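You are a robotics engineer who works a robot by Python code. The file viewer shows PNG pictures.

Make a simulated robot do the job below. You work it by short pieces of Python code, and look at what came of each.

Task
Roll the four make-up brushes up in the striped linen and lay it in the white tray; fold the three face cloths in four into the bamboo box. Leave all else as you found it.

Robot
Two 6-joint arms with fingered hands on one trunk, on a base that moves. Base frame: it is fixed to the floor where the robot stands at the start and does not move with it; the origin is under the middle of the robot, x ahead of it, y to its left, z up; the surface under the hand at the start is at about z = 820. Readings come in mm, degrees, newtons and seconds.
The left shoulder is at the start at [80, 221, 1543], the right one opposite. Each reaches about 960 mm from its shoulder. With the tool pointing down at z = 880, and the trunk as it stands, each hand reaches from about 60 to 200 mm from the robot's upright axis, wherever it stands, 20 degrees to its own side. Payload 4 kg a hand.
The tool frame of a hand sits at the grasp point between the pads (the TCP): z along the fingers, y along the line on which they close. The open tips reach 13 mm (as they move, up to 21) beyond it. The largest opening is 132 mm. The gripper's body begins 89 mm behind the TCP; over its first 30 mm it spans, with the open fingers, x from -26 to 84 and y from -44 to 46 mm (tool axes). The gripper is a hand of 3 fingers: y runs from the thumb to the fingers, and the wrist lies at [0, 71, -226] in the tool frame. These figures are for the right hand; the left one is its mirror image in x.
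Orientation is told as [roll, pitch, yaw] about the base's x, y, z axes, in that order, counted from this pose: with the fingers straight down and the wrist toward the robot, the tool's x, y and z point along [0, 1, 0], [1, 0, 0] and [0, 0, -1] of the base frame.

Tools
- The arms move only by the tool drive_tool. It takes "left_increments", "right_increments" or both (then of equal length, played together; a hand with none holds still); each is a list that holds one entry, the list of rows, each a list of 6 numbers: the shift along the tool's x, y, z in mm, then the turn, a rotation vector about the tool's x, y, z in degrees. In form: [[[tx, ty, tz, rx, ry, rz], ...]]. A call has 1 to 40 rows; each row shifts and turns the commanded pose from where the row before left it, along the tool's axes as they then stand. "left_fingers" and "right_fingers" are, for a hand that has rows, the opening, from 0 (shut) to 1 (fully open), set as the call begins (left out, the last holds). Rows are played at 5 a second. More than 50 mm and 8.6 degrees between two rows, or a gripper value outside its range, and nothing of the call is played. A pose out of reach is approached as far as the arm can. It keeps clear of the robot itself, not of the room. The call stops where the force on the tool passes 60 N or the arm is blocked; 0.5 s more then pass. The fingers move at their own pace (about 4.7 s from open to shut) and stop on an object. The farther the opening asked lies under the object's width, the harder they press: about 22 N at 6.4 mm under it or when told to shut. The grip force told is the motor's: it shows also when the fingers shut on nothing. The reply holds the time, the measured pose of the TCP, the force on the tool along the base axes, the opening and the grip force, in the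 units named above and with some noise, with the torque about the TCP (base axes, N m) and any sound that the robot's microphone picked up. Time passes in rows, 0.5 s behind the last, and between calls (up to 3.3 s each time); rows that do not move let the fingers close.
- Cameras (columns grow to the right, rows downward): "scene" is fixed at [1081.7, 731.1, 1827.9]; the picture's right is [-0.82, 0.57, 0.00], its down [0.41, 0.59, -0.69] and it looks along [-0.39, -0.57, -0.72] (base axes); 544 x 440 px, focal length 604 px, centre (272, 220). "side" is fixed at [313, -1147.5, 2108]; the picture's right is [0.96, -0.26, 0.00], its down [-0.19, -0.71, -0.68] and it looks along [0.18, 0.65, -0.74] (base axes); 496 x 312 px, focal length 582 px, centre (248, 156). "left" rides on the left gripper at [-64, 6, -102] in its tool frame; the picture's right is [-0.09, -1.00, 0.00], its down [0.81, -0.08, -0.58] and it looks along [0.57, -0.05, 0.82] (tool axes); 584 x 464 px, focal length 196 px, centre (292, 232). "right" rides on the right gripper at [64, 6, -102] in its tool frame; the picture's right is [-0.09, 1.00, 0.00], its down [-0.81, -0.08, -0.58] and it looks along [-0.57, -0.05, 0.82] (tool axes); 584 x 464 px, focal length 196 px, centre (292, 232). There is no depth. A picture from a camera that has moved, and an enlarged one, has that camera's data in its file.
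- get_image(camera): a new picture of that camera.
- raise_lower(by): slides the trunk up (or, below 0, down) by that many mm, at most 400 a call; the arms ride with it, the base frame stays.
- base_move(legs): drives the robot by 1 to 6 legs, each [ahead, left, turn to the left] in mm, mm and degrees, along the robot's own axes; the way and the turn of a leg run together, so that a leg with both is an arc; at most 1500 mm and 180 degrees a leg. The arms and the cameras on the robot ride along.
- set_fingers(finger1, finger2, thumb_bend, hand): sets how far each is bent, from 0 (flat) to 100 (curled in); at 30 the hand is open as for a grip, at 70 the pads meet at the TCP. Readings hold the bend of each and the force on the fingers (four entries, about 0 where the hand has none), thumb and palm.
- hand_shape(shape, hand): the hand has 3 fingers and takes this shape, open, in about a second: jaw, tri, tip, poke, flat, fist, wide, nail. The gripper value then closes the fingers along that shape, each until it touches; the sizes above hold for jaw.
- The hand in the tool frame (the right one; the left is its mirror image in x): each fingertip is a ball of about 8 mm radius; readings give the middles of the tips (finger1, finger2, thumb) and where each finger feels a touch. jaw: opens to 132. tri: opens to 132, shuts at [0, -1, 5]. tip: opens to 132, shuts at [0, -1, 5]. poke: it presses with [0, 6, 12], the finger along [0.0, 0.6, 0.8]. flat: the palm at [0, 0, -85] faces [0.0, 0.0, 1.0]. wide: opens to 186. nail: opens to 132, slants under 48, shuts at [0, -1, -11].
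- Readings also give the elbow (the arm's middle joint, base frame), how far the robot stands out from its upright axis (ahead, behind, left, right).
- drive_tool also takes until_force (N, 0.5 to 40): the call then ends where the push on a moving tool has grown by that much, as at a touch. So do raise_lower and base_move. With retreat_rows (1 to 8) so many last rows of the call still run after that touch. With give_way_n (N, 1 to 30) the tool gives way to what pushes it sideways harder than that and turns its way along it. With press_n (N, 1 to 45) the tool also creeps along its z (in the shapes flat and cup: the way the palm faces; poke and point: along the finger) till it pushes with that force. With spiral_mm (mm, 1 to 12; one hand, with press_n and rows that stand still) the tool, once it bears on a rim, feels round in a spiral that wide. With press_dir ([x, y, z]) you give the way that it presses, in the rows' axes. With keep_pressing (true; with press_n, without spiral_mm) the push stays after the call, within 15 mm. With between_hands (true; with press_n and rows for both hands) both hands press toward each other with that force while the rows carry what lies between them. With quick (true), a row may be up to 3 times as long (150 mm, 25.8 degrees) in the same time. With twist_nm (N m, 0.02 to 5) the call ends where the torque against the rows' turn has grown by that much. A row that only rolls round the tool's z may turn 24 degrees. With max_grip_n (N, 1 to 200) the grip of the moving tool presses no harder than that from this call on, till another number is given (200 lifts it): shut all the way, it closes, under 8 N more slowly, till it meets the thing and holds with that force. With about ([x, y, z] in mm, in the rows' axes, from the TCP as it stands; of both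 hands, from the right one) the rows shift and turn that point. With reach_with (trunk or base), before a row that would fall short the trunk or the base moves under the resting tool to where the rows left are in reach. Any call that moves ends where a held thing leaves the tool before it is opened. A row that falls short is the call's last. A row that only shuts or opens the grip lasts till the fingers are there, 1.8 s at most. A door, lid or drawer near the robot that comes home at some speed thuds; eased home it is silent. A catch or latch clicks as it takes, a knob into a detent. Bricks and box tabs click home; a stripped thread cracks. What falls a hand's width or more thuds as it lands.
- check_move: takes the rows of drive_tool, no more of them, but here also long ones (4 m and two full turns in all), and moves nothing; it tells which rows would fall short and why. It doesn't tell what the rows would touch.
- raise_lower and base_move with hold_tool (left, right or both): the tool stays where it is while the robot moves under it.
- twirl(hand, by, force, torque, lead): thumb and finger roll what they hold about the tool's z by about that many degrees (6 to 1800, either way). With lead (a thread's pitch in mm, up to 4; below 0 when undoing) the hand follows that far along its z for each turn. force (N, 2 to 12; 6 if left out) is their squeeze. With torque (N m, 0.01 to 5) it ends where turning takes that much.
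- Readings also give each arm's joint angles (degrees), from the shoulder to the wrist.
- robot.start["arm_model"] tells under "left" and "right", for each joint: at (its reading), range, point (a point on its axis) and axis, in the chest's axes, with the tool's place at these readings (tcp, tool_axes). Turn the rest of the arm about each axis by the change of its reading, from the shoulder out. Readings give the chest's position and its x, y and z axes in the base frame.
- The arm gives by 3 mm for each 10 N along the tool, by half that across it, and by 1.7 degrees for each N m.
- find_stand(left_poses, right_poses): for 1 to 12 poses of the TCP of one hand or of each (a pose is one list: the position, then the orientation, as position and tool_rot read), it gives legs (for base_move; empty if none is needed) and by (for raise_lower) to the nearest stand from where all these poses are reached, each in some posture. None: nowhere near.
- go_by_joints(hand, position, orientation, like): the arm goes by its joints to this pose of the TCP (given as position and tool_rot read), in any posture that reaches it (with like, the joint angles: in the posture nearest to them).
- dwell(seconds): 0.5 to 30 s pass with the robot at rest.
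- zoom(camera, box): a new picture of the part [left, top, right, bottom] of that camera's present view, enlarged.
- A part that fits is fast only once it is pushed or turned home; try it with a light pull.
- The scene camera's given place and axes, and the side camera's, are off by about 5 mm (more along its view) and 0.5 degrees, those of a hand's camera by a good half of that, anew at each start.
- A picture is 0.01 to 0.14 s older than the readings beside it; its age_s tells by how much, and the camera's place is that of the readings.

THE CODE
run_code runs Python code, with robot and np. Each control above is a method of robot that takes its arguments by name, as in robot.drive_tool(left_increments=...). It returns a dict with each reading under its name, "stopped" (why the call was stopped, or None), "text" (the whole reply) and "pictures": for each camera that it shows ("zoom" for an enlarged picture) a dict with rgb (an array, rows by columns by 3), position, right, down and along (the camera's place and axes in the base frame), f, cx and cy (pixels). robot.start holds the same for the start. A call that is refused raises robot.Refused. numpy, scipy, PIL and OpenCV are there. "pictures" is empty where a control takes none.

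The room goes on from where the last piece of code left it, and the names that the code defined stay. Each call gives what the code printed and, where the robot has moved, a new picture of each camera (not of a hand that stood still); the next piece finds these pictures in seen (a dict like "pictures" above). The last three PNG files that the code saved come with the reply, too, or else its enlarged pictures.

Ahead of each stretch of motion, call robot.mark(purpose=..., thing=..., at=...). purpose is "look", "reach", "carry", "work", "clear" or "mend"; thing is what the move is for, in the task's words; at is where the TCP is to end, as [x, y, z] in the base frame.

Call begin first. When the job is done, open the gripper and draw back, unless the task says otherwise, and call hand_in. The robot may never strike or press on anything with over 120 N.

Request:
begin()

```text
The code runs in /workdir/runs/start0.
time: 0.0
left_position: [569.2, 399.1, 931.1]
left_tool_rot: [-0.1, 0.1, 0.0]
left_force: [0.0, 0.0, 0.0]
left_ft_torque: [0.0, 0.0, 0.0]
left_gripper_width: 131.8
left_finger_force: 0.2
left_shape: jaw
left_bend: [30.0, 30.0, 30.0]
left_finger forces: [0.1, 0.2, 0.1, 0.0, 0.1, 0.0]
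left_fingertips: [[-12.4, 74.6, 5.3], [10.7, 74.7, 4.6], [-0.1, -74.6, 4.4]]
left_joint angles: [17.8, 37.4, 0.0, 40.4, -12.5, -115.8, -19.4]
left_elbow: [326.0, 300.0, 1268.0]
right_position: [590.8, -337.1, 932.2]
right_tool_rot: [0.0, 0.1, 0.0]
right_force: [0.0, 0.0, 0.0]
right_ft_torque: [0.0, 0.0, 0.0]
right_gripper_width: 131.8
right_finger_force: 0.0
right_shape: jaw
right_bend: [30.0, 30.0, 30.0]
right_finger forces: [0.0, 0.0, 0.0, 0.0, 0.0, 0.0]
right_fingertips: [[11.6, 73.7, 4.8], [-11.2, 74.3, 5.1], [0.4, -74.8, 4.3]]
right_joint angles: [11.4, 39.0, 0.0, 37.8, -8.1, -115.8, -12.3]
right_elbow: [340.0, -273.0, 1276.0]
trunk travel left (down, up): [-796.0, 44.0]
robot x, y, heading: [-0.0, -3.0, 0.2]
stands out: [720.0, 290.0, 450.0, 380.0]
chest position: [5.3, 0.2, 1543.1]
chest axes: [[1.0, 0.0, -0.0035], [0.0, 1.0, -0.0002], [0.0035, 0.0002, 1.0]]
at 0 s; pictures: scene, right, left, side
```

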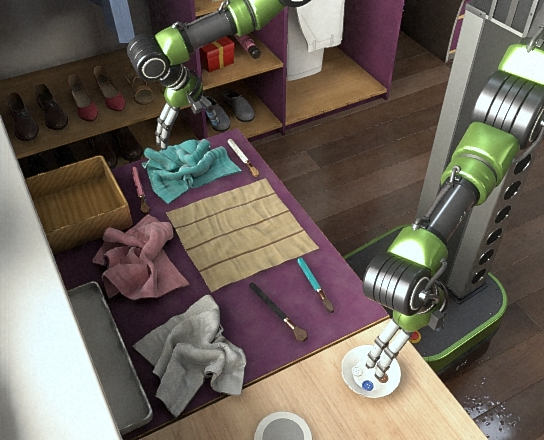

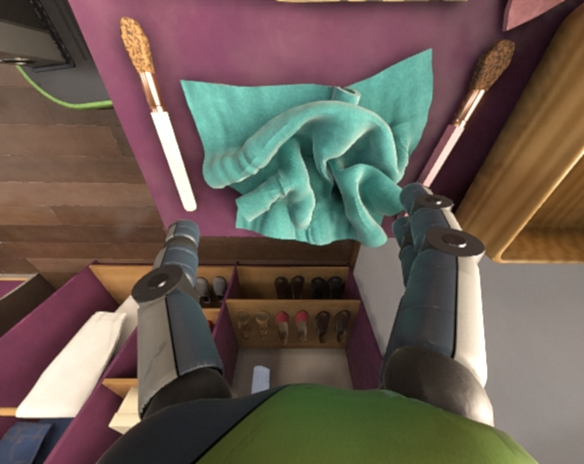

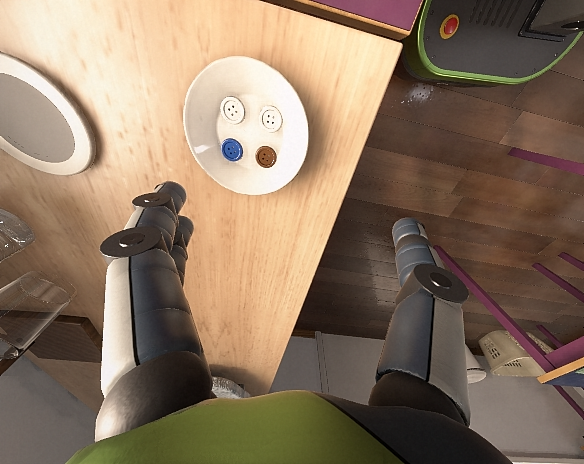

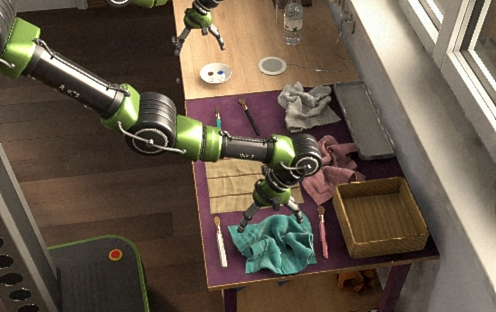

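```python
import numpy as np, cv2, json
from PIL import Image
print(robot.start.keys())
print(robot.start['arm_model'])
for k,p in robot.start['pictures'].items():
    print(k,{a:(b if a!='rgb' else b.shape) for a,b in p.items()})
z=robot.zoom(camera='scene',box=[0,120,400,440])
print({a:(b if a!='rgb' else b.shape) for a,b in z['pictures']['zoom'].items()})
z2=robot.zoom(camera='side',box=[170,60,450,300])
print({a:(b if a!='rgb' else b.shape) for a,b in z2['pictures']['zoom'].items()})
```

```text
dict_keys(['stopped', 'text', 'time', 'left_position', 'left_tool_rot', 'left_force', 'left_ft_torque', 'left_gripper_width', 'left_finger_force', 'left_shape', 'left_bend', 'left_finger forces', 'left_fingertips', 'left_joint angles', 'left_elbow', 'right_position', 'right_tool_rot', 'right_force', 'right_ft_torque', 'right_gripper_width', 'right_finger_force', 'right_shape', 'right_bend', 'right_finger forces', 'right_fingertips', 'right_joint angles', 'right_elbow', 'trunk travel left (down, up)', 'robot x, y, heading', 'stands out', 'chest position', 'chest axes', 'pictures', 'arm_model'])
{'left': {'at': [17.77, 37.39, 0.0, 40.42, -12.52, -115.79, -19.36], 'range': [[-107.0, 107.0], [-66.0, 124.0], [0.0, 0.0], [2.0, 147.0], [-164.0, 164.0], [-115.0, 115.0], [-172.0, 172.0]], 'point': [[74.3, 220.6, 104.0], [74.7, 220.6, 0.4], [140.0, 241.4, -88.7], [321.2, 299.3, -273.6], [415.6, 329.5, -333.5], [632.3, 398.9, -381.8], [587.6, 398.8, -435.7]], 'axis': [[-0.0035, -0.0002, 1.0], [0.3051, -0.9523, 0.0009], [0.0, 0.0, 0.0], [0.3051, -0.9523, 0.0009], [-0.9316, -0.2983, 0.2079], [0.255, -0.9436, -0.2112], [0.6387, 0.0003, 0.7695]], 'slides': [False, False, False, False, False, False, False], 'tcp': [562.8, 398.8, -607.8], 'tool_axes': [[0.0002, 1.0, -0.0006], [1.0, -0.0002,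 0.0054], [0.0054, -0.0006, -1.0]]}, 'right': {'at': [11.39, 38.97, 0.0, 37.76, -8.08, -115.83, -12.31], 'range': [[-107.0, 107.0], [-66.0, 124.0], [0.0, 0.0], [2.0, 147.0], [-164.0, 164.0], [-115.0, 115.0], [-172.0, 172.0]], 'point': [[74.3, -221.1, 104.0], [74.7, -221.1, 0.4], [144.3, -235.0, -86.9], [335.7, -273.4, -266.4], [431.8, -292.8, -328.2], [653.8, -337.5, -380.8], [609.1, -337.4, -434.7]], 'axis': [[0.0035, 0.0002, -1.0], [-0.1975, -0.9803, -0.0008], [0.0, 0.0, 0.0], [-0.1975, -0.9803, -0.0008], [0.9549, -0.1922, -0.2263], [-0.1644, -0.977, 0.1361], [-0.6386, 0.0003, -0.7695]], 'slides': [False, False, False, False, False, False, False], 'tcp': [584.4, -337.4, -606.8], 'tool_axes': [[0.0004, 1.0, 0.0001], [1.0, -0.0004, 0.0055], [0.0055, 0.0001, -1.0]]}}
scene {'position': array([1081.7,  731.1, 1827.9]), 'right': array([-0.8247,  0.5656,  0.    ]), 'down': array([ 0.4071,  0.5935, -0.6943]), 'along': array([-0.3927, -0.5726, -0.7197]), 'f': 604.4, 'cx': 272.0, 'cy': 220.0, 'age_s': 0.066, 'rgb': (440, 544, 3)}
right {'position': array([ 596.6, -272.7, 1033.5]), 'right': array([ 0.9957, -0.0931, -0.0011]), 'down': array([-0.0755, -0.8152,  0.5742]), 'along': array([-0.0543, -0.5716, -0.8187]), 'f': 195.8, 'cx': 292.0, 'cy': 232.0, 'age_s': 0.028, 'rgb': (464, 584, 3)}
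left {'position': array([ 575.6,  334.7, 1032.8]), 'right': array([-0.9957, -0.0926,  0.001 ]), 'down': array([-0.0752,  0.8142,  0.5757]), 'along': array([-0.0542,  0.5731, -0.8177]), 'f': 195.8, 'cx': 292.0, 'cy': 232.0, 'age_s': 0.039, 'rgb': (464, 584, 3)}
side {'position': array([  313. , -1147.5,  2108. ]), 'right': array([ 0.9646, -0.2639,  0.    ]), 'down': array([-0.194 , -0.7091, -0.6779]), 'along': array([ 0.1789,  0.6539, -0.7351]), 'f': 582.2, 'cx': 248.0, 'cy': 156.0, 'age_s': 0.071, 'rgb': (312, 496, 3)}
{'position': array([1081.7,  731.1, 1827.9]), 'right': array([-0.8247,  0.5656,  0.    ]), 'down': array([ 0.4071,  0.5935, -0.6943]), 'along': array([-0.3927, -0.5726, -0.7197]), 'f': 822.0, 'cx': 369.9, 'cy': 140.8, 'age_s': 0.066, 'rgb': (440, 544, 3)}
{'position': array([  313. , -1147.5,  2108. ]), 'right': array([ 0.9646, -0.2639,  0.    ]), 'down': array([-0.194 , -0.7091, -0.6779]), 'along': array([ 0.1789,  0.6539, -0.7351]), 'f': 756.9, 'cx': 173.6, 'cy': 124.8, 'age_s': 0.071, 'rgb': (312, 496, 3)}
at 0 s; pictures: 002_zoom.png, 003_zoom.png
```

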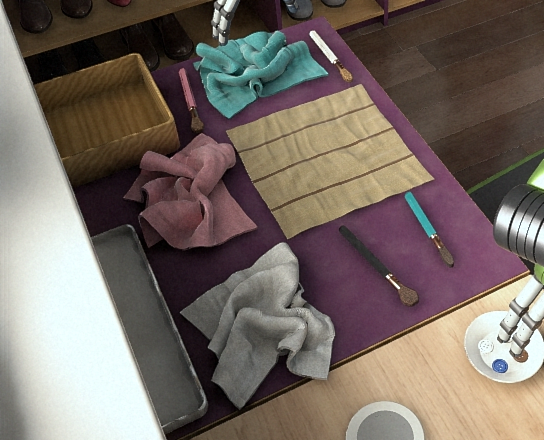

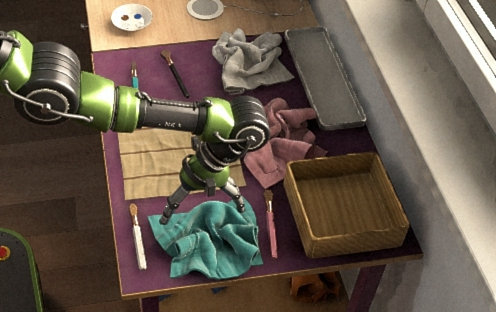

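```python
from scipy.spatial.transform import Rotation as Rot
from PIL import ImageDraw
def proj(p,X):
    X=np.asarray(X,float); d=X-p['position']
    z=d@p['along']
    return np.stack([p['cx']+p['f']*(d@p['right'])/z, p['cy']+p['f']*(d@p['down'])/z],-1), z
def ray(p,u,v):
    d=p['along']+p['right']*(u-p['cx'])/p['f']+p['down']*(v-p['cy'])/p['f']
    return d/np.linalg.norm(d)
def onz(p,u,v,z=820):
    d=ray(p,u,v); t=(z-p['position'][2])/d[2]; return p['position']+t*d
def tri(obs):
    A=np.zeros((3,3));b=np.zeros(3)
    for p,u,v in obs:
        d=ray(p,u,v);M=np.eye(3)-np.outer(d,d);A+=M;b+=M@p['position']
    X=np.linalg.solve(A,b)
    return X,[float(np.linalg.norm(np.cross(X-p['position'],ray(p,u,v)))) for p,u,v in obs]
def ortho(pics,xr,yr,z=820,s=1.5,grid=50,gain=1.0):
    # picture: up = +x, left = +y
    if isinstance(pics,dict): pics=[pics]
    H=int((xr[1]-xr[0])*s);W=int((yr[1]-yr[0])*s)
    xs=xr[1]-(np.arange(H)+.5)/s; ys=yr[1]-(np.arange(W)+.5)/s
    X=np.stack([np.repeat(xs[:,None],W,1),np.repeat(ys[None],H,0),np.full((H,W),z)],-1)
    out=np.zeros((H,W,3),np.float32);wt=np.zeros((H,W),np.float32)
    for p in pics:
        uv,zz=proj(p,X)
        u=(uv[...,0]-.5).astype(np.float32);v=(uv[...,1]-.5).astype(np.float32)
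        im=cv2.remap(p['rgb'],u,v,cv2.INTER_CUBIC)
        h,w=p['rgb'].shape[:2]
        m=(zz>0)&(u>=0)&(v>=0)&(u<=w-1)&(v<=h-1)
        out+=im*m[...,None];wt+=m
    out=np.clip(gain*out/np.maximum(wt,1)[...,None],0,255).astype(np.uint8)
    I=Image.fromarray(out);D=ImageDraw.Draw(I,'RGBA')
    if grid:
        for x in range(int(np.ceil(xr[0]/grid))*grid,int(xr[1])+1,grid):
            r=(xr[1]-x)*s;D.line([(0,r),(W,r)],fill=(255,255,255,70));D.text((2,r-11),str(x),fill=(255,255,0,255))
        for y in range(int(np.ceil(yr[0]/grid))*grid,int(yr[1])+1,grid):
            c=(yr[1]-y)*s;D.line([(c,0),(c,H)],fill=(255,255,255,70));D.text((c+2,2),str(y),fill=(255,255,0,255))
    return I
def zooms(cam,xr,yr,z=820,size=136):
    p=robot.get_image(camera=cam)['pictures'][cam]
    h,w=p['rgb'].shape[:2]
    c=np.array([[x,y,z] for x in xr for y in yr]);uv,_=proj(p,c)
    u0,v0=np.maximum(uv.min(0),0);u1,v1=np.minimum(uv.max(0),[w,h])
    bw=size;bh=size*h/w
    nu=max(1,int(np.ceil((u1-u0)/(bw*.95))));nv=max(1,int(np.ceil((v1-v0)/(bh*.95))))
    res=[]
    for i in range(nu):
        for j in range(nv):
            cu=u0+(u1-u0)*(i+.5)/nu;cv_=v0+(v1-v0)*(j+.5)/nv
            l=min(max(cu-bw/2,0),w-bw);t=min(max(cv_-bh/2,0),h-bh)
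            res.append(robot.zoom(camera=cam,box=[int(l),int(t),int(l)+int(bw),int(t)+int(bh)])['pictures']['zoom'])
    return res
XR=(380,1100);YR=(-450,380)
S0=zooms('scene',XR,YR); D0=zooms('side',XR,YR,size=124)
ortho(S0,XR,YR,gain=1.2).save('o_scene.png');ortho(D0,XR,YR,gain=1.2).save('o_side.png')
ortho([robot.start['pictures']['right']],(380,850),(-500,-100),s=2).save('o_right.png')
```

```text
at 0 s; pictures: o_scene.png, o_side.png, o_right.png
```

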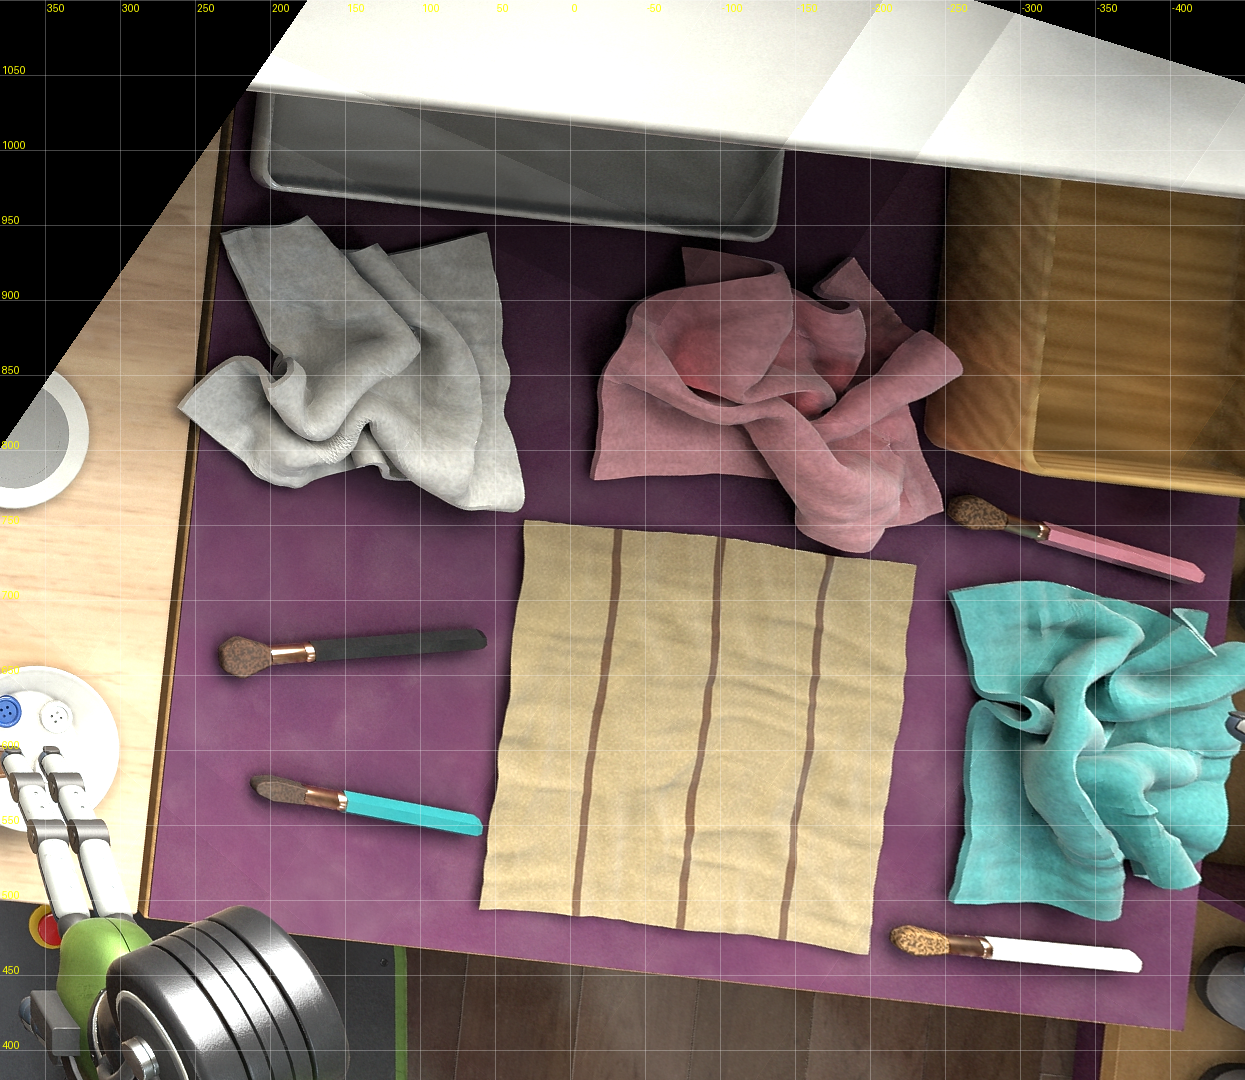

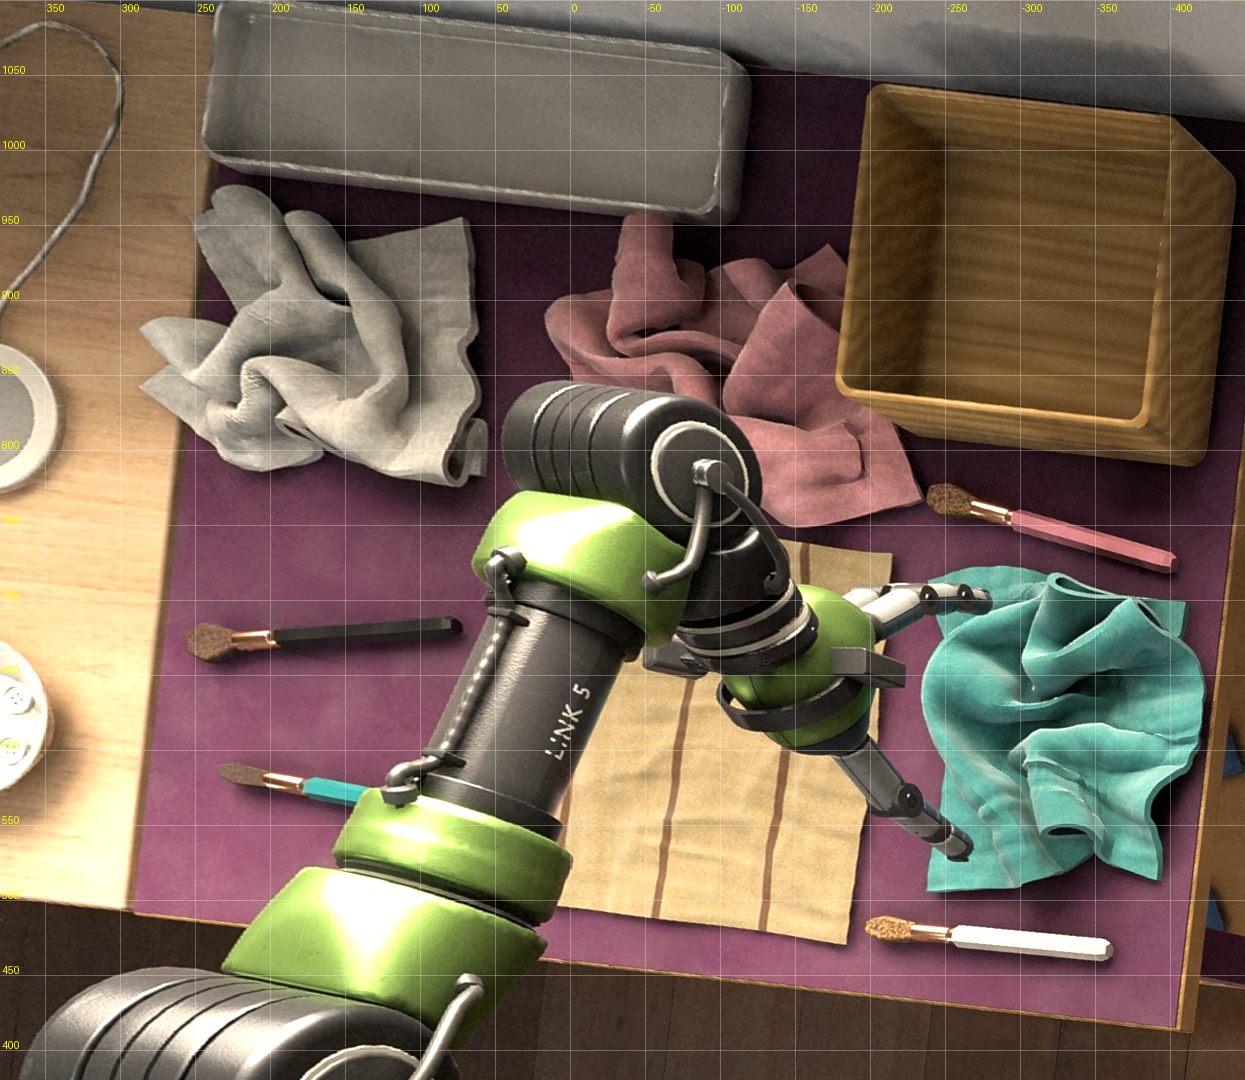

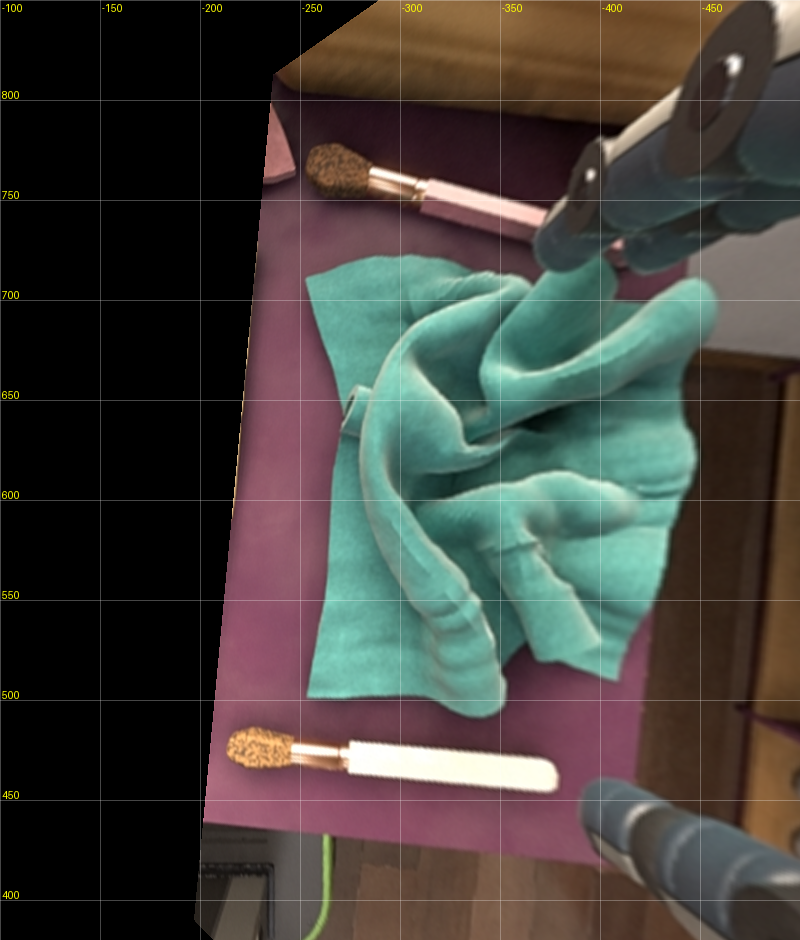

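```python
R0=np.array([[0,1,0],[1,0,0],[0,0,-1.]]).T
def RM(rpy): return Rot.from_euler('xyz',rpy,degrees=True).as_matrix()@R0
def RPY(R): return Rot.from_matrix(R@R0.T).as_euler('xyz',degrees=True)
AM=robot.start['arm_model']
JI=[0,1,3,4,5,6]
def fk(h,q,full=False):
    m=AM[h];R=np.eye(3);t=np.zeros(3);ax=[];pt=[]
    for k,i in enumerate(JI):
        a=np.array(m['axis'][i]);a=a/np.linalg.norm(a);p=np.array(m['point'][i])
        ax.append(R@a);pt.append(R@p+t)
        Ri=Rot.from_rotvec(a*np.radians(q[k]-m['at'][i])).as_matrix()
        t=t+R@(p-Ri@p);R=R@Ri
    P=R@np.array(m['tcp'])+t;T=R@np.array(m['tool_axes']).T
    return (P,T,np.array(ax),np.array(pt)) if full else (P,T)
LIM=np.array([AM['left']['range'][i] for i in JI])
st=robot.start
def chest(s=None):
    s=s or st
    return np.array(s['chest position']),np.array(s['chest axes']).T
def ik(h,P,R,q0,ch=None,it=60,clip=True):
    c,C=ch or chest()
    Pc=C.T@(np.array(P,float)-c);Rc=C.T@R;q=np.array(q0,float)
    for _ in range(it):
        p,T,ax,pt=fk(h,q,True)
        e=np.r_[Pc-p,200*Rot.from_matrix(Rc@T.T).as_rotvec()]
        if np.linalg.norm(e)<.05:break
        J=np.r_[np.cross(ax,p-pt).T,200*ax.T]
        dq=np.degrees(np.linalg.solve(J.T@J+25*np.eye(6),J.T@e))
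        dq*=min(1,20/np.abs(dq).max());q=q+dq
        if clip:q=np.clip(q,LIM[:,0],LIM[:,1])
    return q,np.linalg.norm(e)
def qnow(h,s=None): return np.array((s or st)[h+'_joint angles'])[JI]
for h in ['right']:
  for dz in [0,-150,-300]:
    ch=(chest()[0]+[0,0,dz],chest()[1])
    for P in [(500,-150,830),(750,-150,830),(900,-150,830),(1000,-100,850)]:
        q=qnow(h);out=[]
        for sg in [1,-1]:
            q=qnow(h)
            for yaw in range(0,271,15):
                q,e=ik(h,P,RM([0,0,sg*yaw]),q,ch,clip=False)
                if yaw%45==0:
                    ok=e<1 and (q>=LIM[:,0]).all() and (q<=LIM[:,1]).all()
                    out.append(f"{sg*yaw}:{'OK' if ok else 'x'}({q[3]:.0f},{q[4]:.0f},{q[5]:.0f})")
        print(h,dz,P,' '.join(out))
robot.zoom(camera='side',box=[300,0,496,312]);robot.zoom(camera='scene',box=[0,100,200,440]);robot.zoom(camera='side',box=[0,150,260,312])
```

```text
right 0 (500, -150, 830) 0:OK(6,-107,8) 45:OK(-20,-104,-29) 90:OK(-38,-89,-65) 135:OK(-40,-63,-102) 180:OK(-12,-38,-162) 225:x(34,-50,-238) 270:x(41,-79,-280) 0:OK(6,-107,8) -45:OK(29,-99,45) -90:OK(41,-79,80) -135:OK(34,-50,122) -180:x(-12,-38,198) -225:x(-40,-63,258) -270:x(-38,-89,295)
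right 0 (750, -150, 830) 0:x(3,-93,4) 45:x(-18,-87,-28) 90:x(-37,-67,-60) 135:x(-44,-35,-94) 180:x(-8,-9,-167) 225:x(32,-38,-240) 270:x(38,-69,-282) 0:x(3,-93,4) -45:x(23,-83,36) -90:x(40,-59,68) -135:x(41,-26,108) -180:x(-8,-8,193) -225:x(-35,-47,251) -270:x(-35,-78,291)
right 0 (900, -150, 830) 0:x(2,-96,3) 45:x(-16,-90,-28) 90:x(-32,-68,-65) 135:x(-29,-34,-112) 180:x(-3,-14,-173) 225:x(24,-27,-234) 270:x(33,-59,-284) 0:x(2,-96,3) -45:x(20,-87,36) -90:x(34,-61,74) -135:x(24,-27,125) -180:x(-3,-14,186) -225:x(-29,-33,247) -270:x(-32,-66,292)
right 0 (1000, -100, 850) 0:x(3,-98,5) 45:x(-14,-93,-26) 90:x(-28,-72,-64) 135:x(-25,-38,-114) 180:x(-3,-18,-171) 225:x(18,-26,-224) 270:x(30,-57,-275) 0:x(3,-98,5) -45:x(19,-88,38) -90:x(31,-61,79) -135:x(18,-28,133) -180:x(-3,-18,188) -225:x(-24,-35,243) -270:x(-29,-68,290)
right -150 (500, -150, 830) 0:x(8,-137,12) 45:x(-26,-131,-42) 90:OK(-40,-110,-83) 135:OK(-35,-83,-119) 180:OK(-8,-64,-168) 225:x(27,-73,-223) 270:x(41,-99,-263) 0:x(8,-137,12) -45:x(35,-123,61) -90:OK(41,-99,97) -135:OK(27,-73,137) -180:x(-8,-64,192) -225:x(-35,-83,241) -270:x(-40,-110,277)
right -150 (750, -150, 830) 0:x(3,-103,5) 45:x(-20,-97,-31) 90:x(-38,-75,-64) 135:x(-47,-47,-95) 180:x(-23,-11,-152) 225:x(50,-35,-260) 270:x(41,-70,-286) 0:x(3,-103,5) -45:x(25,-92,40) -90:x(42,-68,72) -135:x(50,-35,100) -180:x(-23,-11,208) -225:x(-47,-47,265) -270:x(-37,-85,289)
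right -150 (900, -150, 830) 0:x(2,-105,4) 45:x(-17,-98,-31) 90:x(-33,-75,-69) 135:x(-33,-43,-111) 180:x(-4,-24,-172) 225:x(29,-37,-238) 270:x(35,-68,-282) 0:x(2,-105,4) -45:x(21,-95,39) -90:x(35,-69,77) -135:x(29,-37,122) -180:x(-4,-24,188) -225:x(-33,-43,249) -270:x(-33,-75,291)
right -150 (1000, -100, 850) 0:x(3,-106,5) 45:x(-14,-101,-28) 90:x(-30,-79,-68) 135:x(-28,-46,-114) 180:x(-4,-26,-170) 225:x(21,-36,-227) 270:x(32,-66,-275) 0:x(3,-106,5) -45:x(20,-96,40) -90:x(32,-68,82) -135:x(22,-37,132) -180:x(-4,-26,189) -225:x(-28,-45,245) -270:x(-30,-76,289)
right -300 (500, -150, 830) 0:x(15,-160,21) 45:x(-42,-151,-63) 90:x(-50,-127,-102) 135:OK(-36,-103,-133) 180:OK(-7,-89,-171) 225:x(25,-95,-212) 270:x(46,-117,-245) 0:x(15,-160,21) -45:x(49,-141,82) -90:x(46,-117,115) -135:OK(25,-95,148) -180:x(-7,-89,189) -225:x(-36,-103,227) -270:x(-50,-127,258)
right -300 (750, -150, 830) 0:x(4,-126,6) 45:x(-24,-118,-40) 90:OK(-40,-99,-82) 135:OK(-33,-81,-126) 180:x(-5,-70,-173) 225:x(27,-77,-222) 270:x(40,-95,-266) 0:x(4,-126,6) -45:x(29,-113,51) -90:OK(40,-95,94) -135:OK(27,-77,138) -180:x(-5,-70,187) -225:x(-33,-81,234) -270:x(-40,-99,278)
right -300 (900, -150, 830) 0:x(2,-114,4) 45:x(-18,-107,-34) 90:x(-34,-84,-73) 135:x(-34,-53,-113) 180:x(-5,-34,-172) 225:x(30,-47,-236) 270:x(36,-77,-278) 0:x(2,-114,4) -45:x(22,-103,42) -90:x(36,-77,82) -135:x(30,-47,124) -180:x(-5,-34,188) -225:x(-34,-53,247) -270:x(-34,-83,287)
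right -300 (1000, -100, 850) 0:x(3,-115,6) 45:x(-14,-110,-30) 90:x(-30,-87,-71) 135:x(-29,-55,-116) 180:x(-5,-36,-170) 225:x(23,-46,-227) 270:x(33,-75,-273) 0:x(3,-115,6) -45:x(20,-104,43) -90:x(33,-76,86) -135:x(23,-46,133) -180:x(-5,-36,190) -225:x(-29,-54,243) -270:x(-31,-85,286)
at 0 s; pictures: 034_zoom.png, 035_zoom.png, 036_zoom.png
```

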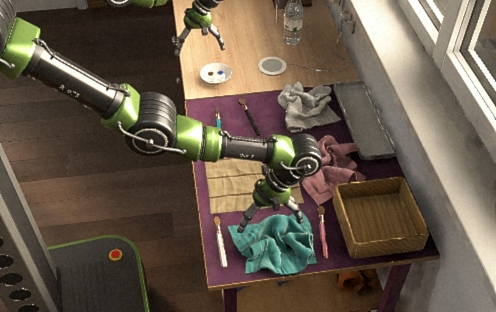

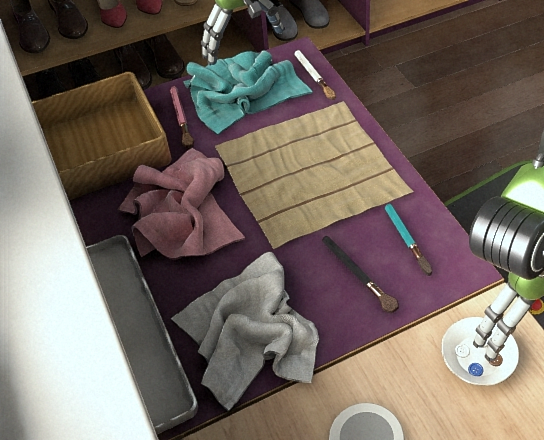

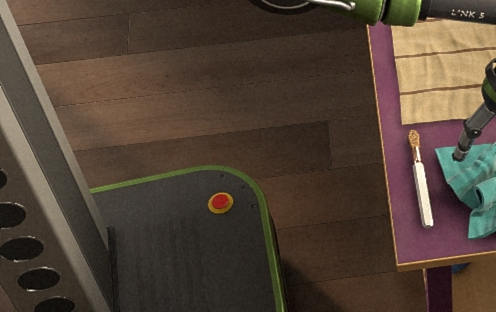

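```python
ps=robot.start['pictures']['scene'];pd=robot.start['pictures']['side']
X,r=tri([(ps,414,337),(pd,115,254)]);print('button',X,r)
for uv in [(115,235),(135,243),(143,262),(148,305),(50,248)]: print(uv,onz(pd,*uv,z=X[2]-15).round())
# sill edge: plane from scene cam, plane from side cam
def edgeplane(p,a,b):
    n=np.cross(ray(p,*a),ray(p,*b));n/=np.linalg.norm(n);return n,n@p['position']
n1,d1=edgeplane(ps,(0,120),(121,440))
def big(p,box,s,name):
    im=Image.fromarray(p['rgb']).crop(box).resize(((box[2]-box[0])*s,(box[3]-box[1])*s),Image.BICUBIC);im.save(name)
big(pd,(300,0,496,312),4,'a.png')
big(ps,(0,0,272,440),3,'b.png')
def up(z,name,s=2,gain=1.2):
    im=Image.fromarray(np.clip(z['rgb']*float(gain),0,255).astype(np.uint8));im.resize((im.width*s,im.height*s),Image.BICUBIC).save(name)
z=robot.zoom(camera='scene',box=[130,130,254,230])['pictures']['zoom'];up(z,'c.png')
```

```text
button [153.97928751 138.98331126 269.87571566] [1.5905980733789384, 1.5905980733789025]
(115, 235) [161. 237. 255.]
(135, 243) [230. 180. 255.]
(143, 262) [247.  88. 255.]
(148, 305) [239. -92. 255.]
(50, 248) [-83. 242. 255.]
at 0 s; pictures: a.png, b.png, c.png
```

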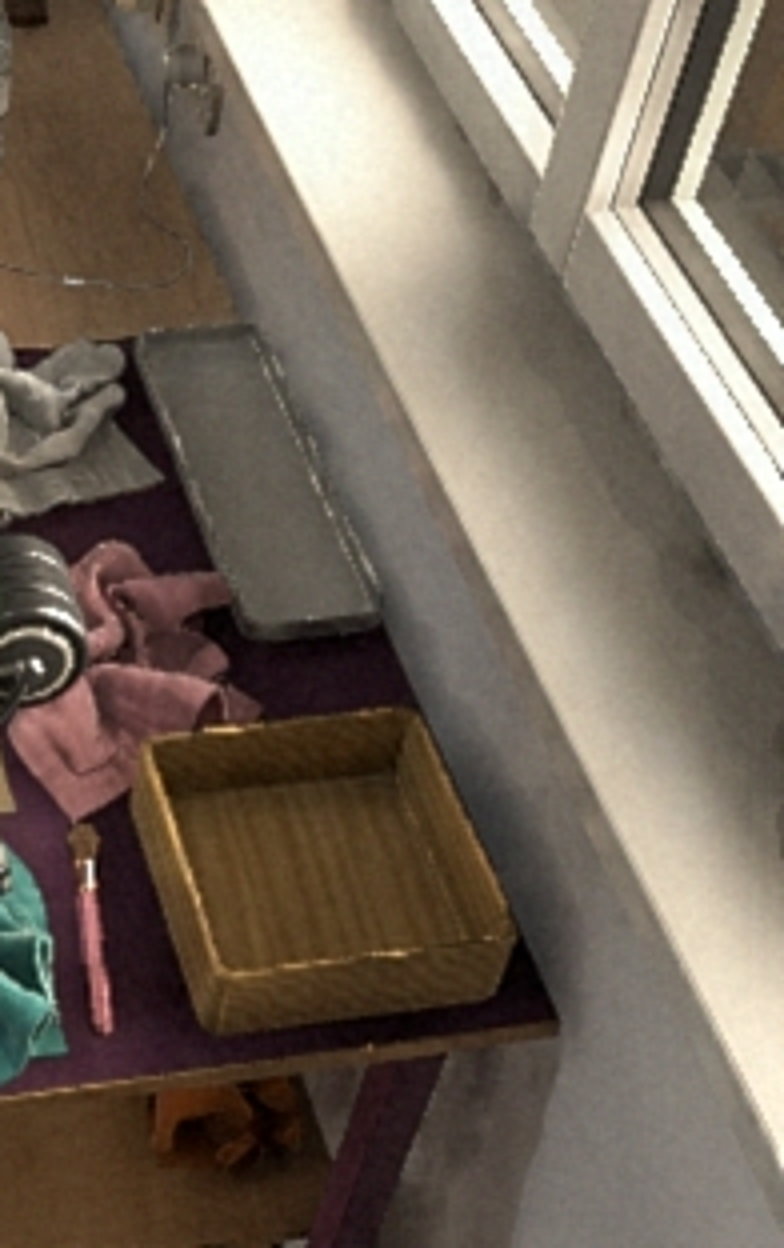

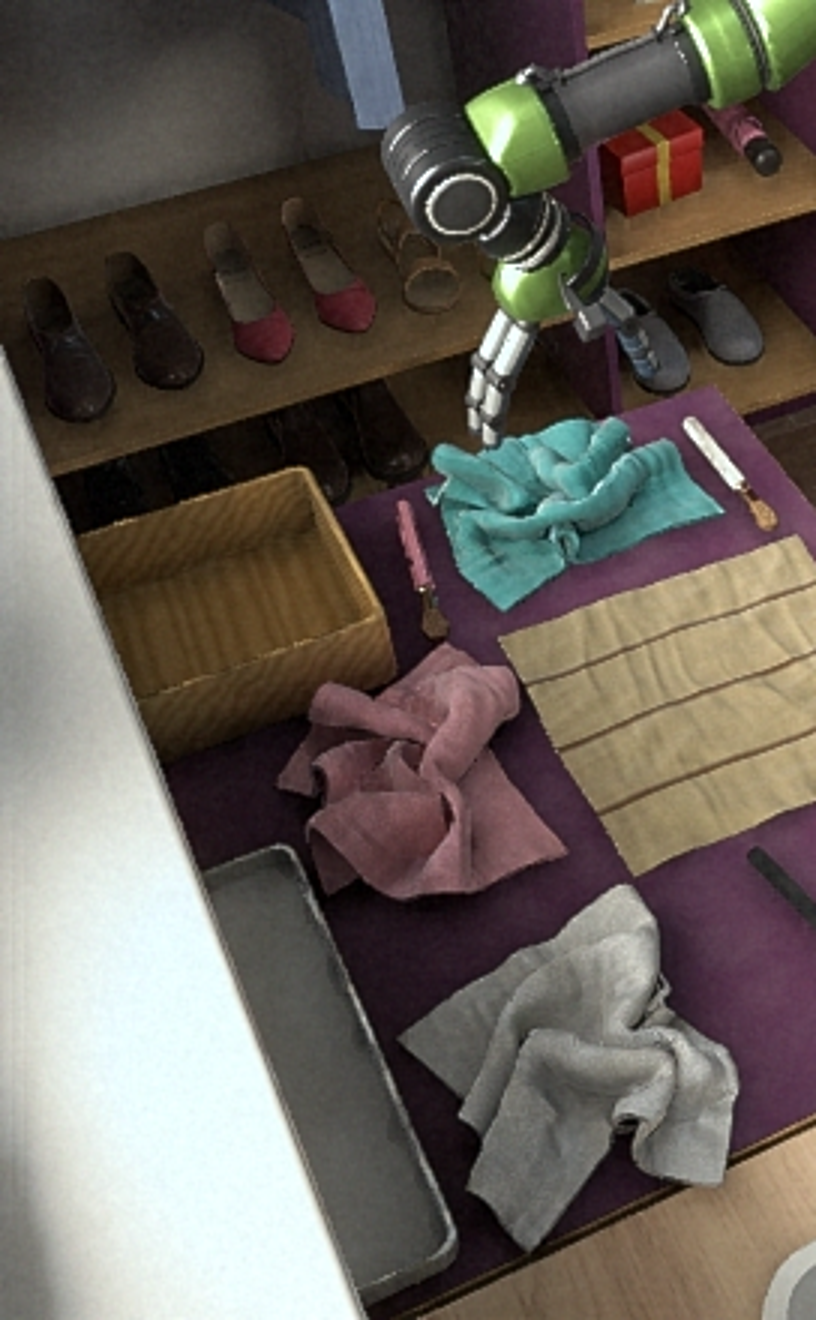

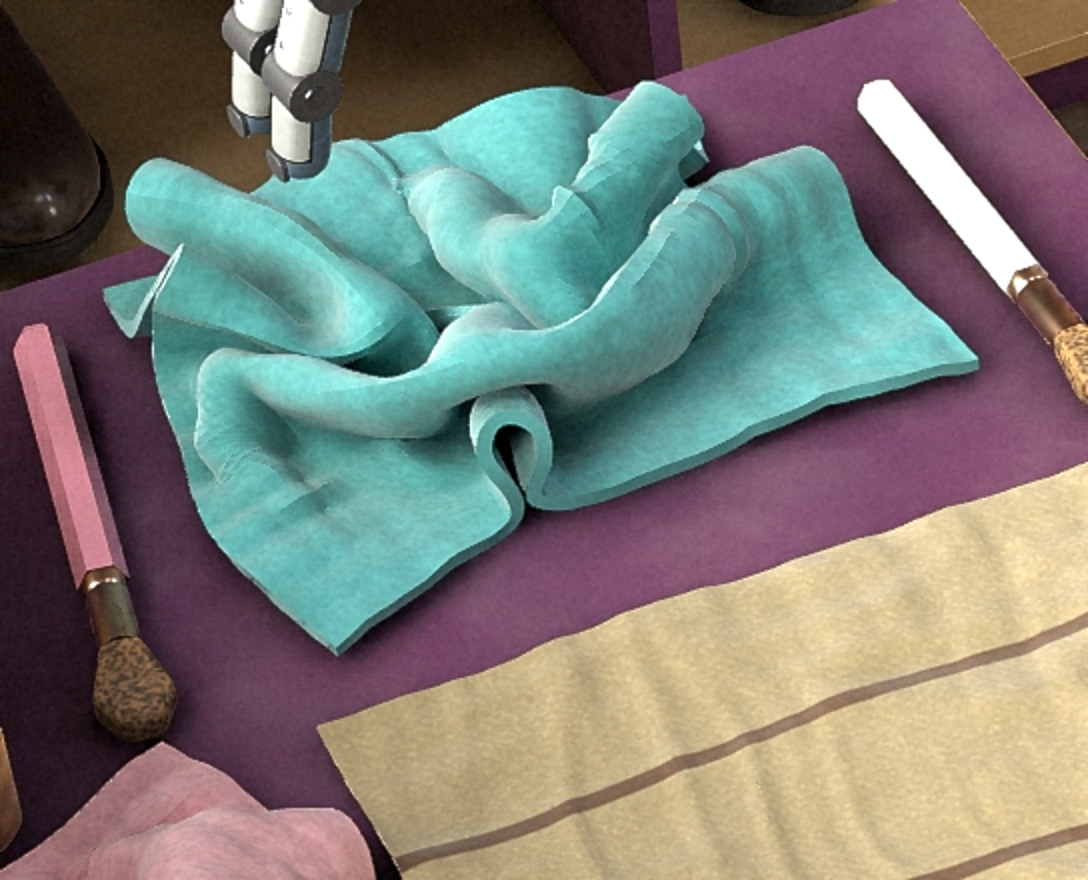

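```python
n1,d1=edgeplane(ps,(0,116),(121,440))
for uv in [(300+205/4,0),(300+400/4,385/4),(300+600/4,808/4),(300+784/4,1160/4)]:
    d=ray(pd,*uv);t=(d1-n1@pd['position'])/(n1@d);print('sill top edge',(pd['position']+t*d).round())
for uv in [(300+556/4,1020/4),(300+385/4,628/4),(300+240/4,315/4)]:print('back edge',onz(pd,*uv).round())
print('box',tri([(ps,302/3,467/3),(pd,300+218/4,975/4)]),tri([(ps,380/3,612/3),(pd,300+140/4,745/4)]))
print('tray',tri([(ps,288/3,847/3),(pd,300+243/4,628/4)]),tri([(ps,455/3,1250/3),(pd,300+137/4,340/4)]))
z=robot.zoom(camera='scene',box=[85,210,209,310])['pictures']['zoom'];up(z,'a.png',gain=1.6)
z=robot.zoom(camera='scene',box=[115,288,275,418])['pictures']['zoom'];up(z,'b.png')
z=robot.zoom(camera='scene',box=[230,250,354,350])['pictures']['zoom'];up(z,'c.png')
```

```text
sill top edge [1048.  309. 1097.]
sill top edge [ 998. -148. 1097.]
sill top edge [ 961. -489. 1083.]
sill top edge [ 936. -715. 1090.]
back edge [1013. -471.  820.]
back edge [1055. -123.  820.]
back edge [1092.  244.  820.]
box (array([ 787.67689496, -422.98531441,  891.35566449]), [0.819739849742699, 0.8197398497426795]) (array([ 807.49604893, -235.59259087,  891.73006256]), [0.36660063027487094, 0.3666006302749837])
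tray (array([ 942.91663989, -112.0733629 ,  840.50971062]), [0.9161196293303394, 0.9161196293304059]) (array([982.88908019, 216.16818503, 839.73723995]), [1.6914042568249772, 1.6914042568252003])
at 0 s; pictures: a.png, b.png, c.png
```

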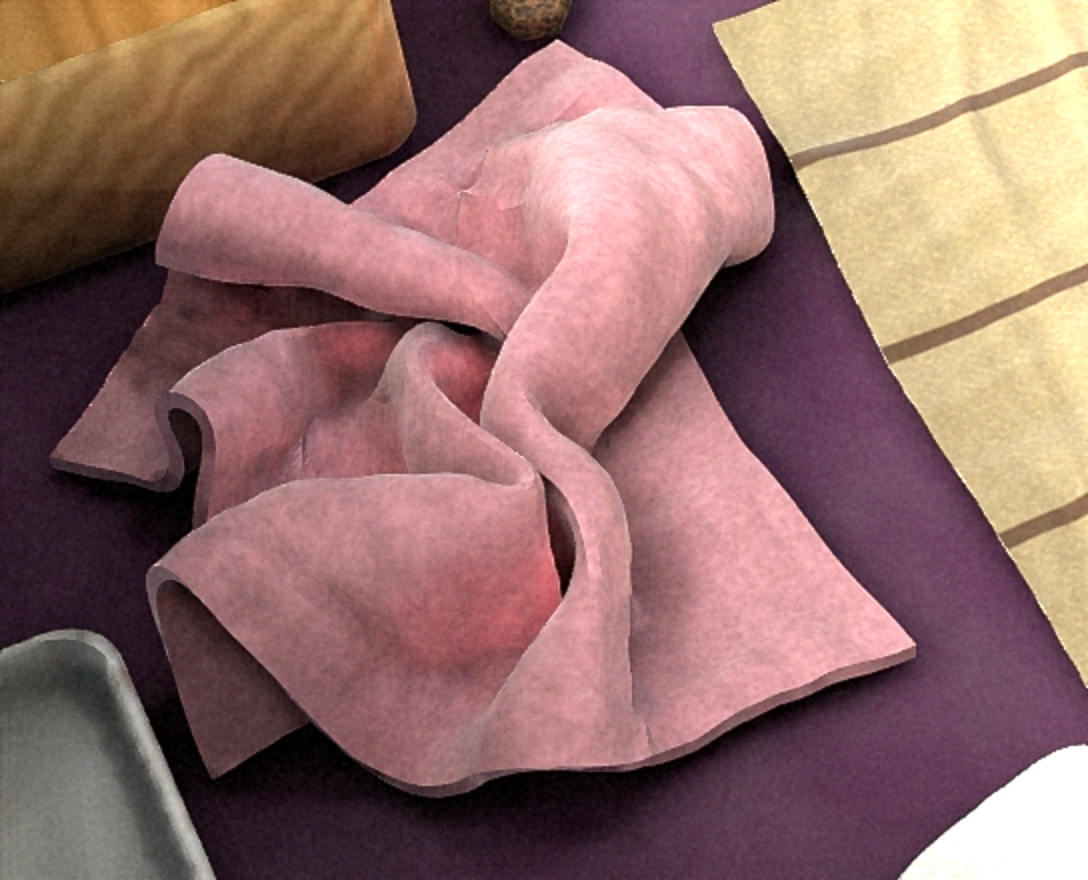

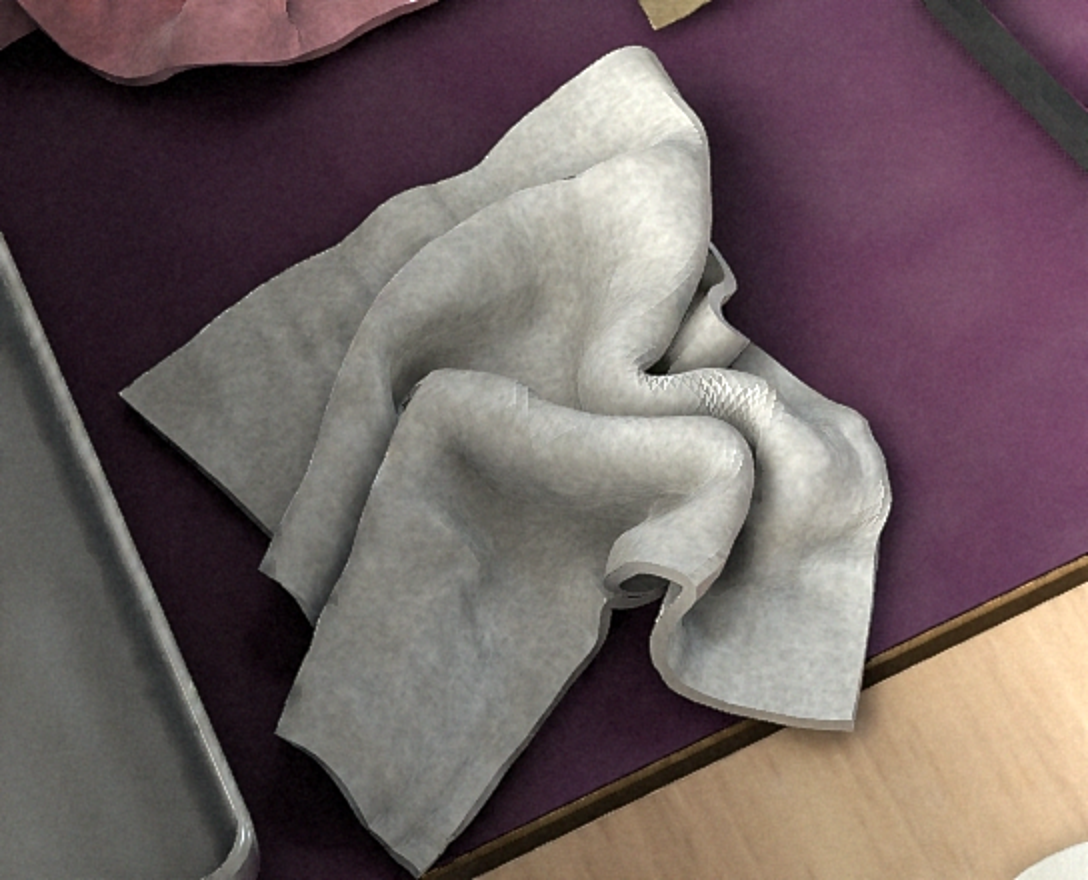

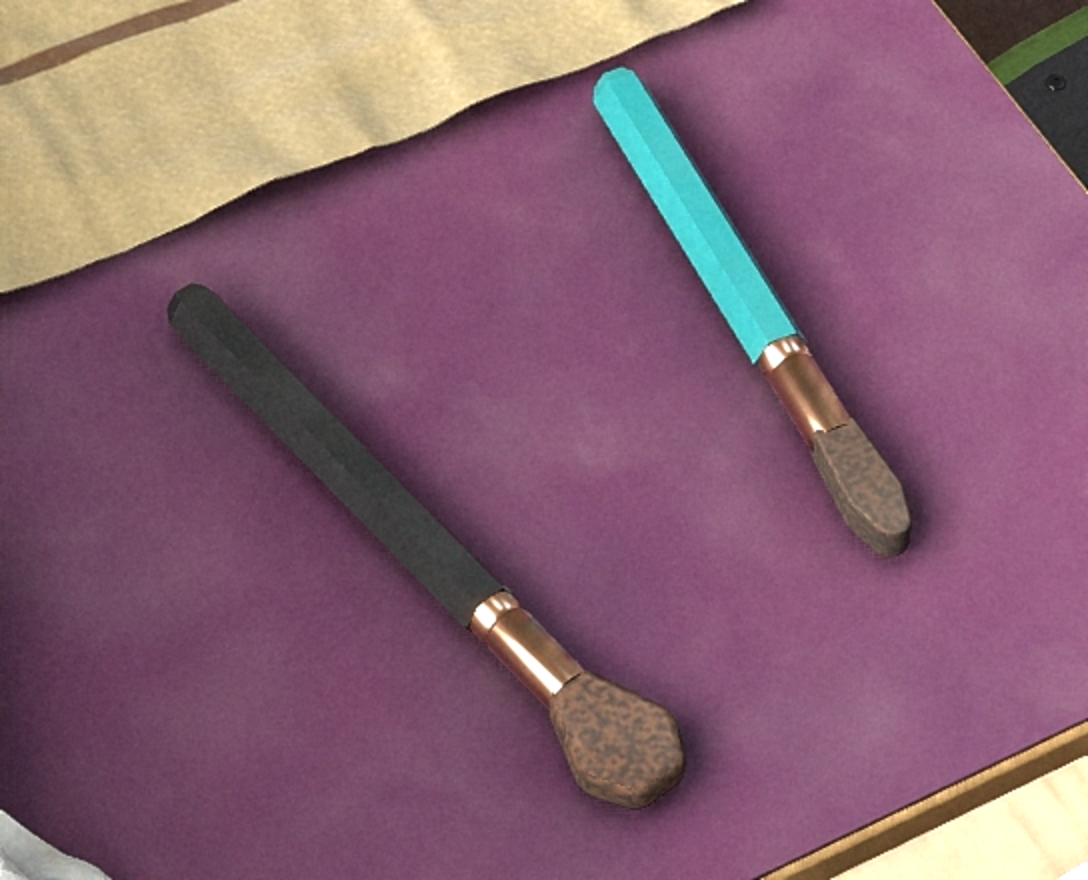

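```python
TY=-6.3
RT=Rot.from_euler('z',TY,degrees=True).as_matrix()
def B(u,v,z): return RT@np.array([u,v,z],float)
def Tb(P): return RT.T@np.asarray(P,float)
def OR(yaw=0,tilt=0,lean=0):
    return RT@Rot.from_euler('y',-tilt,degrees=True).as_matrix()@Rot.from_euler('x',lean,degrees=True).as_matrix()@Rot.from_euler('z',yaw,degrees=True).as_matrix()@R0
def chs(u,v,z,hd=0): 
    return B(u+5,v,z),RT@Rot.from_euler('z',hd,degrees=True).as_matrix()
def feas(h,uvz,yaw,tilt,lean,ch):
    sg=1 if h=='right' else -1
    q0=[0,35,50,0,-100+abs(yaw)*.25,-sg*yaw*.9]
    q,e=ik(h,B(*uvz),OR(yaw,tilt,lean),q0,ch,clip=False,it=40)
    m=np.minimum(q-LIM[:,0],LIM[:,1]-q)
    return (e<1 and m.min()>0 and q[2]>8),q,e
for bu in [150,190]:
  for tilt in [0,10]:
    print('base',bu,'yaw0 tilt',tilt)
    for zt in [1585,1540,1490,1440]:
        print(zt,' '.join(f"{u}:"+''.join('o' if feas('right',(u,-250,z),0,tilt,0,chs(bu,-17,zt))[0] else '.' for z in (832,880,930)) for u in range(500,801,50)))
for bu in [150,190]:
    print('base',bu,'yaw180')
    for zt in [1540,1450,1350,1280]:
        print(zt,' '.join(f"{u}:"+''.join('o' if feas('right',(u,-140,z),180,0,0,chs(bu,-17,zt))[0] else '.' for z in (832,930,1030,1150)) for u in range(400,951,50)))
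```

```text
base 150 yaw0 tilt 0
1585 500:o.. 550:o.. 600:o.. 650:oo. 700:... 750:... 800:...
1540 500:... 550:... 600:o.. 650:o.. 700:.o. 750:... 800:...
1490 500:... 550:... 600:... 650:... 700:o.. 750:... 800:...
1440 500:... 550:... 600:... 650:... 700:... 750:... 800:...
base 150 yaw0 tilt 10
1585 500:oo. 550:oo. 600:oo. 650:oo. 700:ooo 750:..o 800:...
1540 500:o.. 550:o.. 600:o.. 650:o.. 700:oo. 750:.o. 800:..o
1490 500:... 550:... 600:... 650:... 700:o.. 750:o.. 800:.o.
1440 500:... 550:... 600:... 650:... 700:... 750:... 800:o..
base 190 yaw0 tilt 0
1585 500:o.. 550:o.. 600:o.. 650:oo. 700:.o. 750:..o 800:...
1540 500:... 550:... 600:... 650:o.. 700:o.. 750:.o. 800:..o
1490 500:... 550:... 600:... 650:... 700:... 750:o.. 800:.o.
1440 500:... 550:... 600:... 650:... 700:... 750:... 800:o..
base 190 yaw0 tilt 10
1585 500:oo. 550:oo. 600:oo. 650:oo. 700:oo. 750:.oo 800:..o
1540 500:o.. 550:o.. 600:o.. 650:o.. 700:oo. 750:oo. 800:.oo
1490 500:... 550:... 600:... 650:... 700:o.. 750:o.. 800:oo.
1440 500:... 550:... 600:... 650:... 700:... 750:... 800:o..
base 150 yaw180
1540 400:ooo. 450:ooo. 500:ooo. 550:oooo 600:oooo 650:oooo 700:oooo 750:oooo 800:oooo 850:.ooo 900:.ooo 950:..oo
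1450 400:oo.. 450:oo.. 500:ooo. 550:ooo. 600:oooo 650:oooo 700:oooo 750:oooo 800:ooo. 850:ooo. 900:.oo. 950:.ooo
1350 400:o... 450:o... 500:oo.. 550:ooo. 600:ooo. 650:ooo. 700:ooo. 750:ooo. 800:ooo. 850:ooo. 900:ooo. 950:ooo.
1280 400:.... 450:o... 500:o... 550:oo.. 600:oo.. 650:oo.. 700:oo.. 750:oo.. 800:oo.. 850:oo.. 900:oo.. 950:oo..
base 190 yaw180
1540 400:ooo. 450:ooo. 500:ooo. 550:oooo 600:oooo 650:oooo 700:oooo 750:oooo 800:oooo 850:oooo 900:.ooo 950:..oo
1450 400:oo.. 450:oo.. 500:oo.. 550:ooo. 600:ooo. 650:oooo 700:oooo 750:oooo 800:ooo. 850:ooo. 900:ooo. 950:.oo.
1350 400:o... 450:o... 500:o... 550:oo.. 600:ooo. 650:ooo. 700:ooo. 750:ooo. 800:ooo. 850:ooo. 900:ooo. 950:ooo.
1280 400:.... 450:.... 500:o... 550:o... 600:oo.. 650:oo.. 700:oo.. 750:oo.. 800:oo.. 850:oo.. 900:oo.. 950:oo..
at 0 s; pictures: none, as the robot has not moved
```

```python
def tview(pics,ur,vr,z=820,s=2,grid=20,gain=1.1,lab=None):
    if isinstance(pics,dict): pics=[pics]
    q=[dict(p,position=Tb(p['position']),right=Tb(p['right']),down=Tb(p['down']),along=Tb(p['along'])) for p in pics]
    return ortho(q,ur,vr,z=z,s=s,grid=grid,gain=gain)
def cat(ims,name,vert=False):
    if vert:
        W=max(i.width for i in ims);H=sum(i.height for i in ims)+4*len(ims)
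    else:
        W=sum(i.width for i in ims)+4*len(ims);H=max(i.height for i in ims)
    O=Image.new('RGB',(W,H));o=0
    for i in ims:
        O.paste(i,(0,o) if vert else (o,0));o+=(i.height if vert else i.width)+4
    O.save(name)
tview(S0,(440,1000),(-380,360),z=823,s=1.8,grid=50).save('a.png')
def mintilt(h,uvz,yaw,ch):
    return [t for t in range(0,31,2) if feas(h,uvz,yaw,t,0,ch)[0]]
for dz in [0,-20,-40]:
    ch=(chest()[0]+[0,0,dz],chest()[1])
    for z in [836,880,910]:
        a=mintilt('right',(499,-250,z),1.5,ch);b=mintilt('left',(546,190,z),-4,ch)
        print(dz,z,'white',a[:1],a[-1:],'teal',b[:1],b[-1:])
```

```text
0 836 white [0] [30] teal [6] [30]
0 880 white [12] [30] teal [0] [30]
0 910 white [18] [30] teal [10] [30]
-20 836 white [6] [30] teal [2] [30]
-20 880 white [16] [30] teal [0] [30]
-20 910 white [22] [30] teal [16] [30]
-40 836 white [10] [30] teal [0] [30]
-40 880 white [20] [30] teal [14] [30]
-40 910 white [26] [30] teal [22] [30]
at 0 s; pictures: a.png
```

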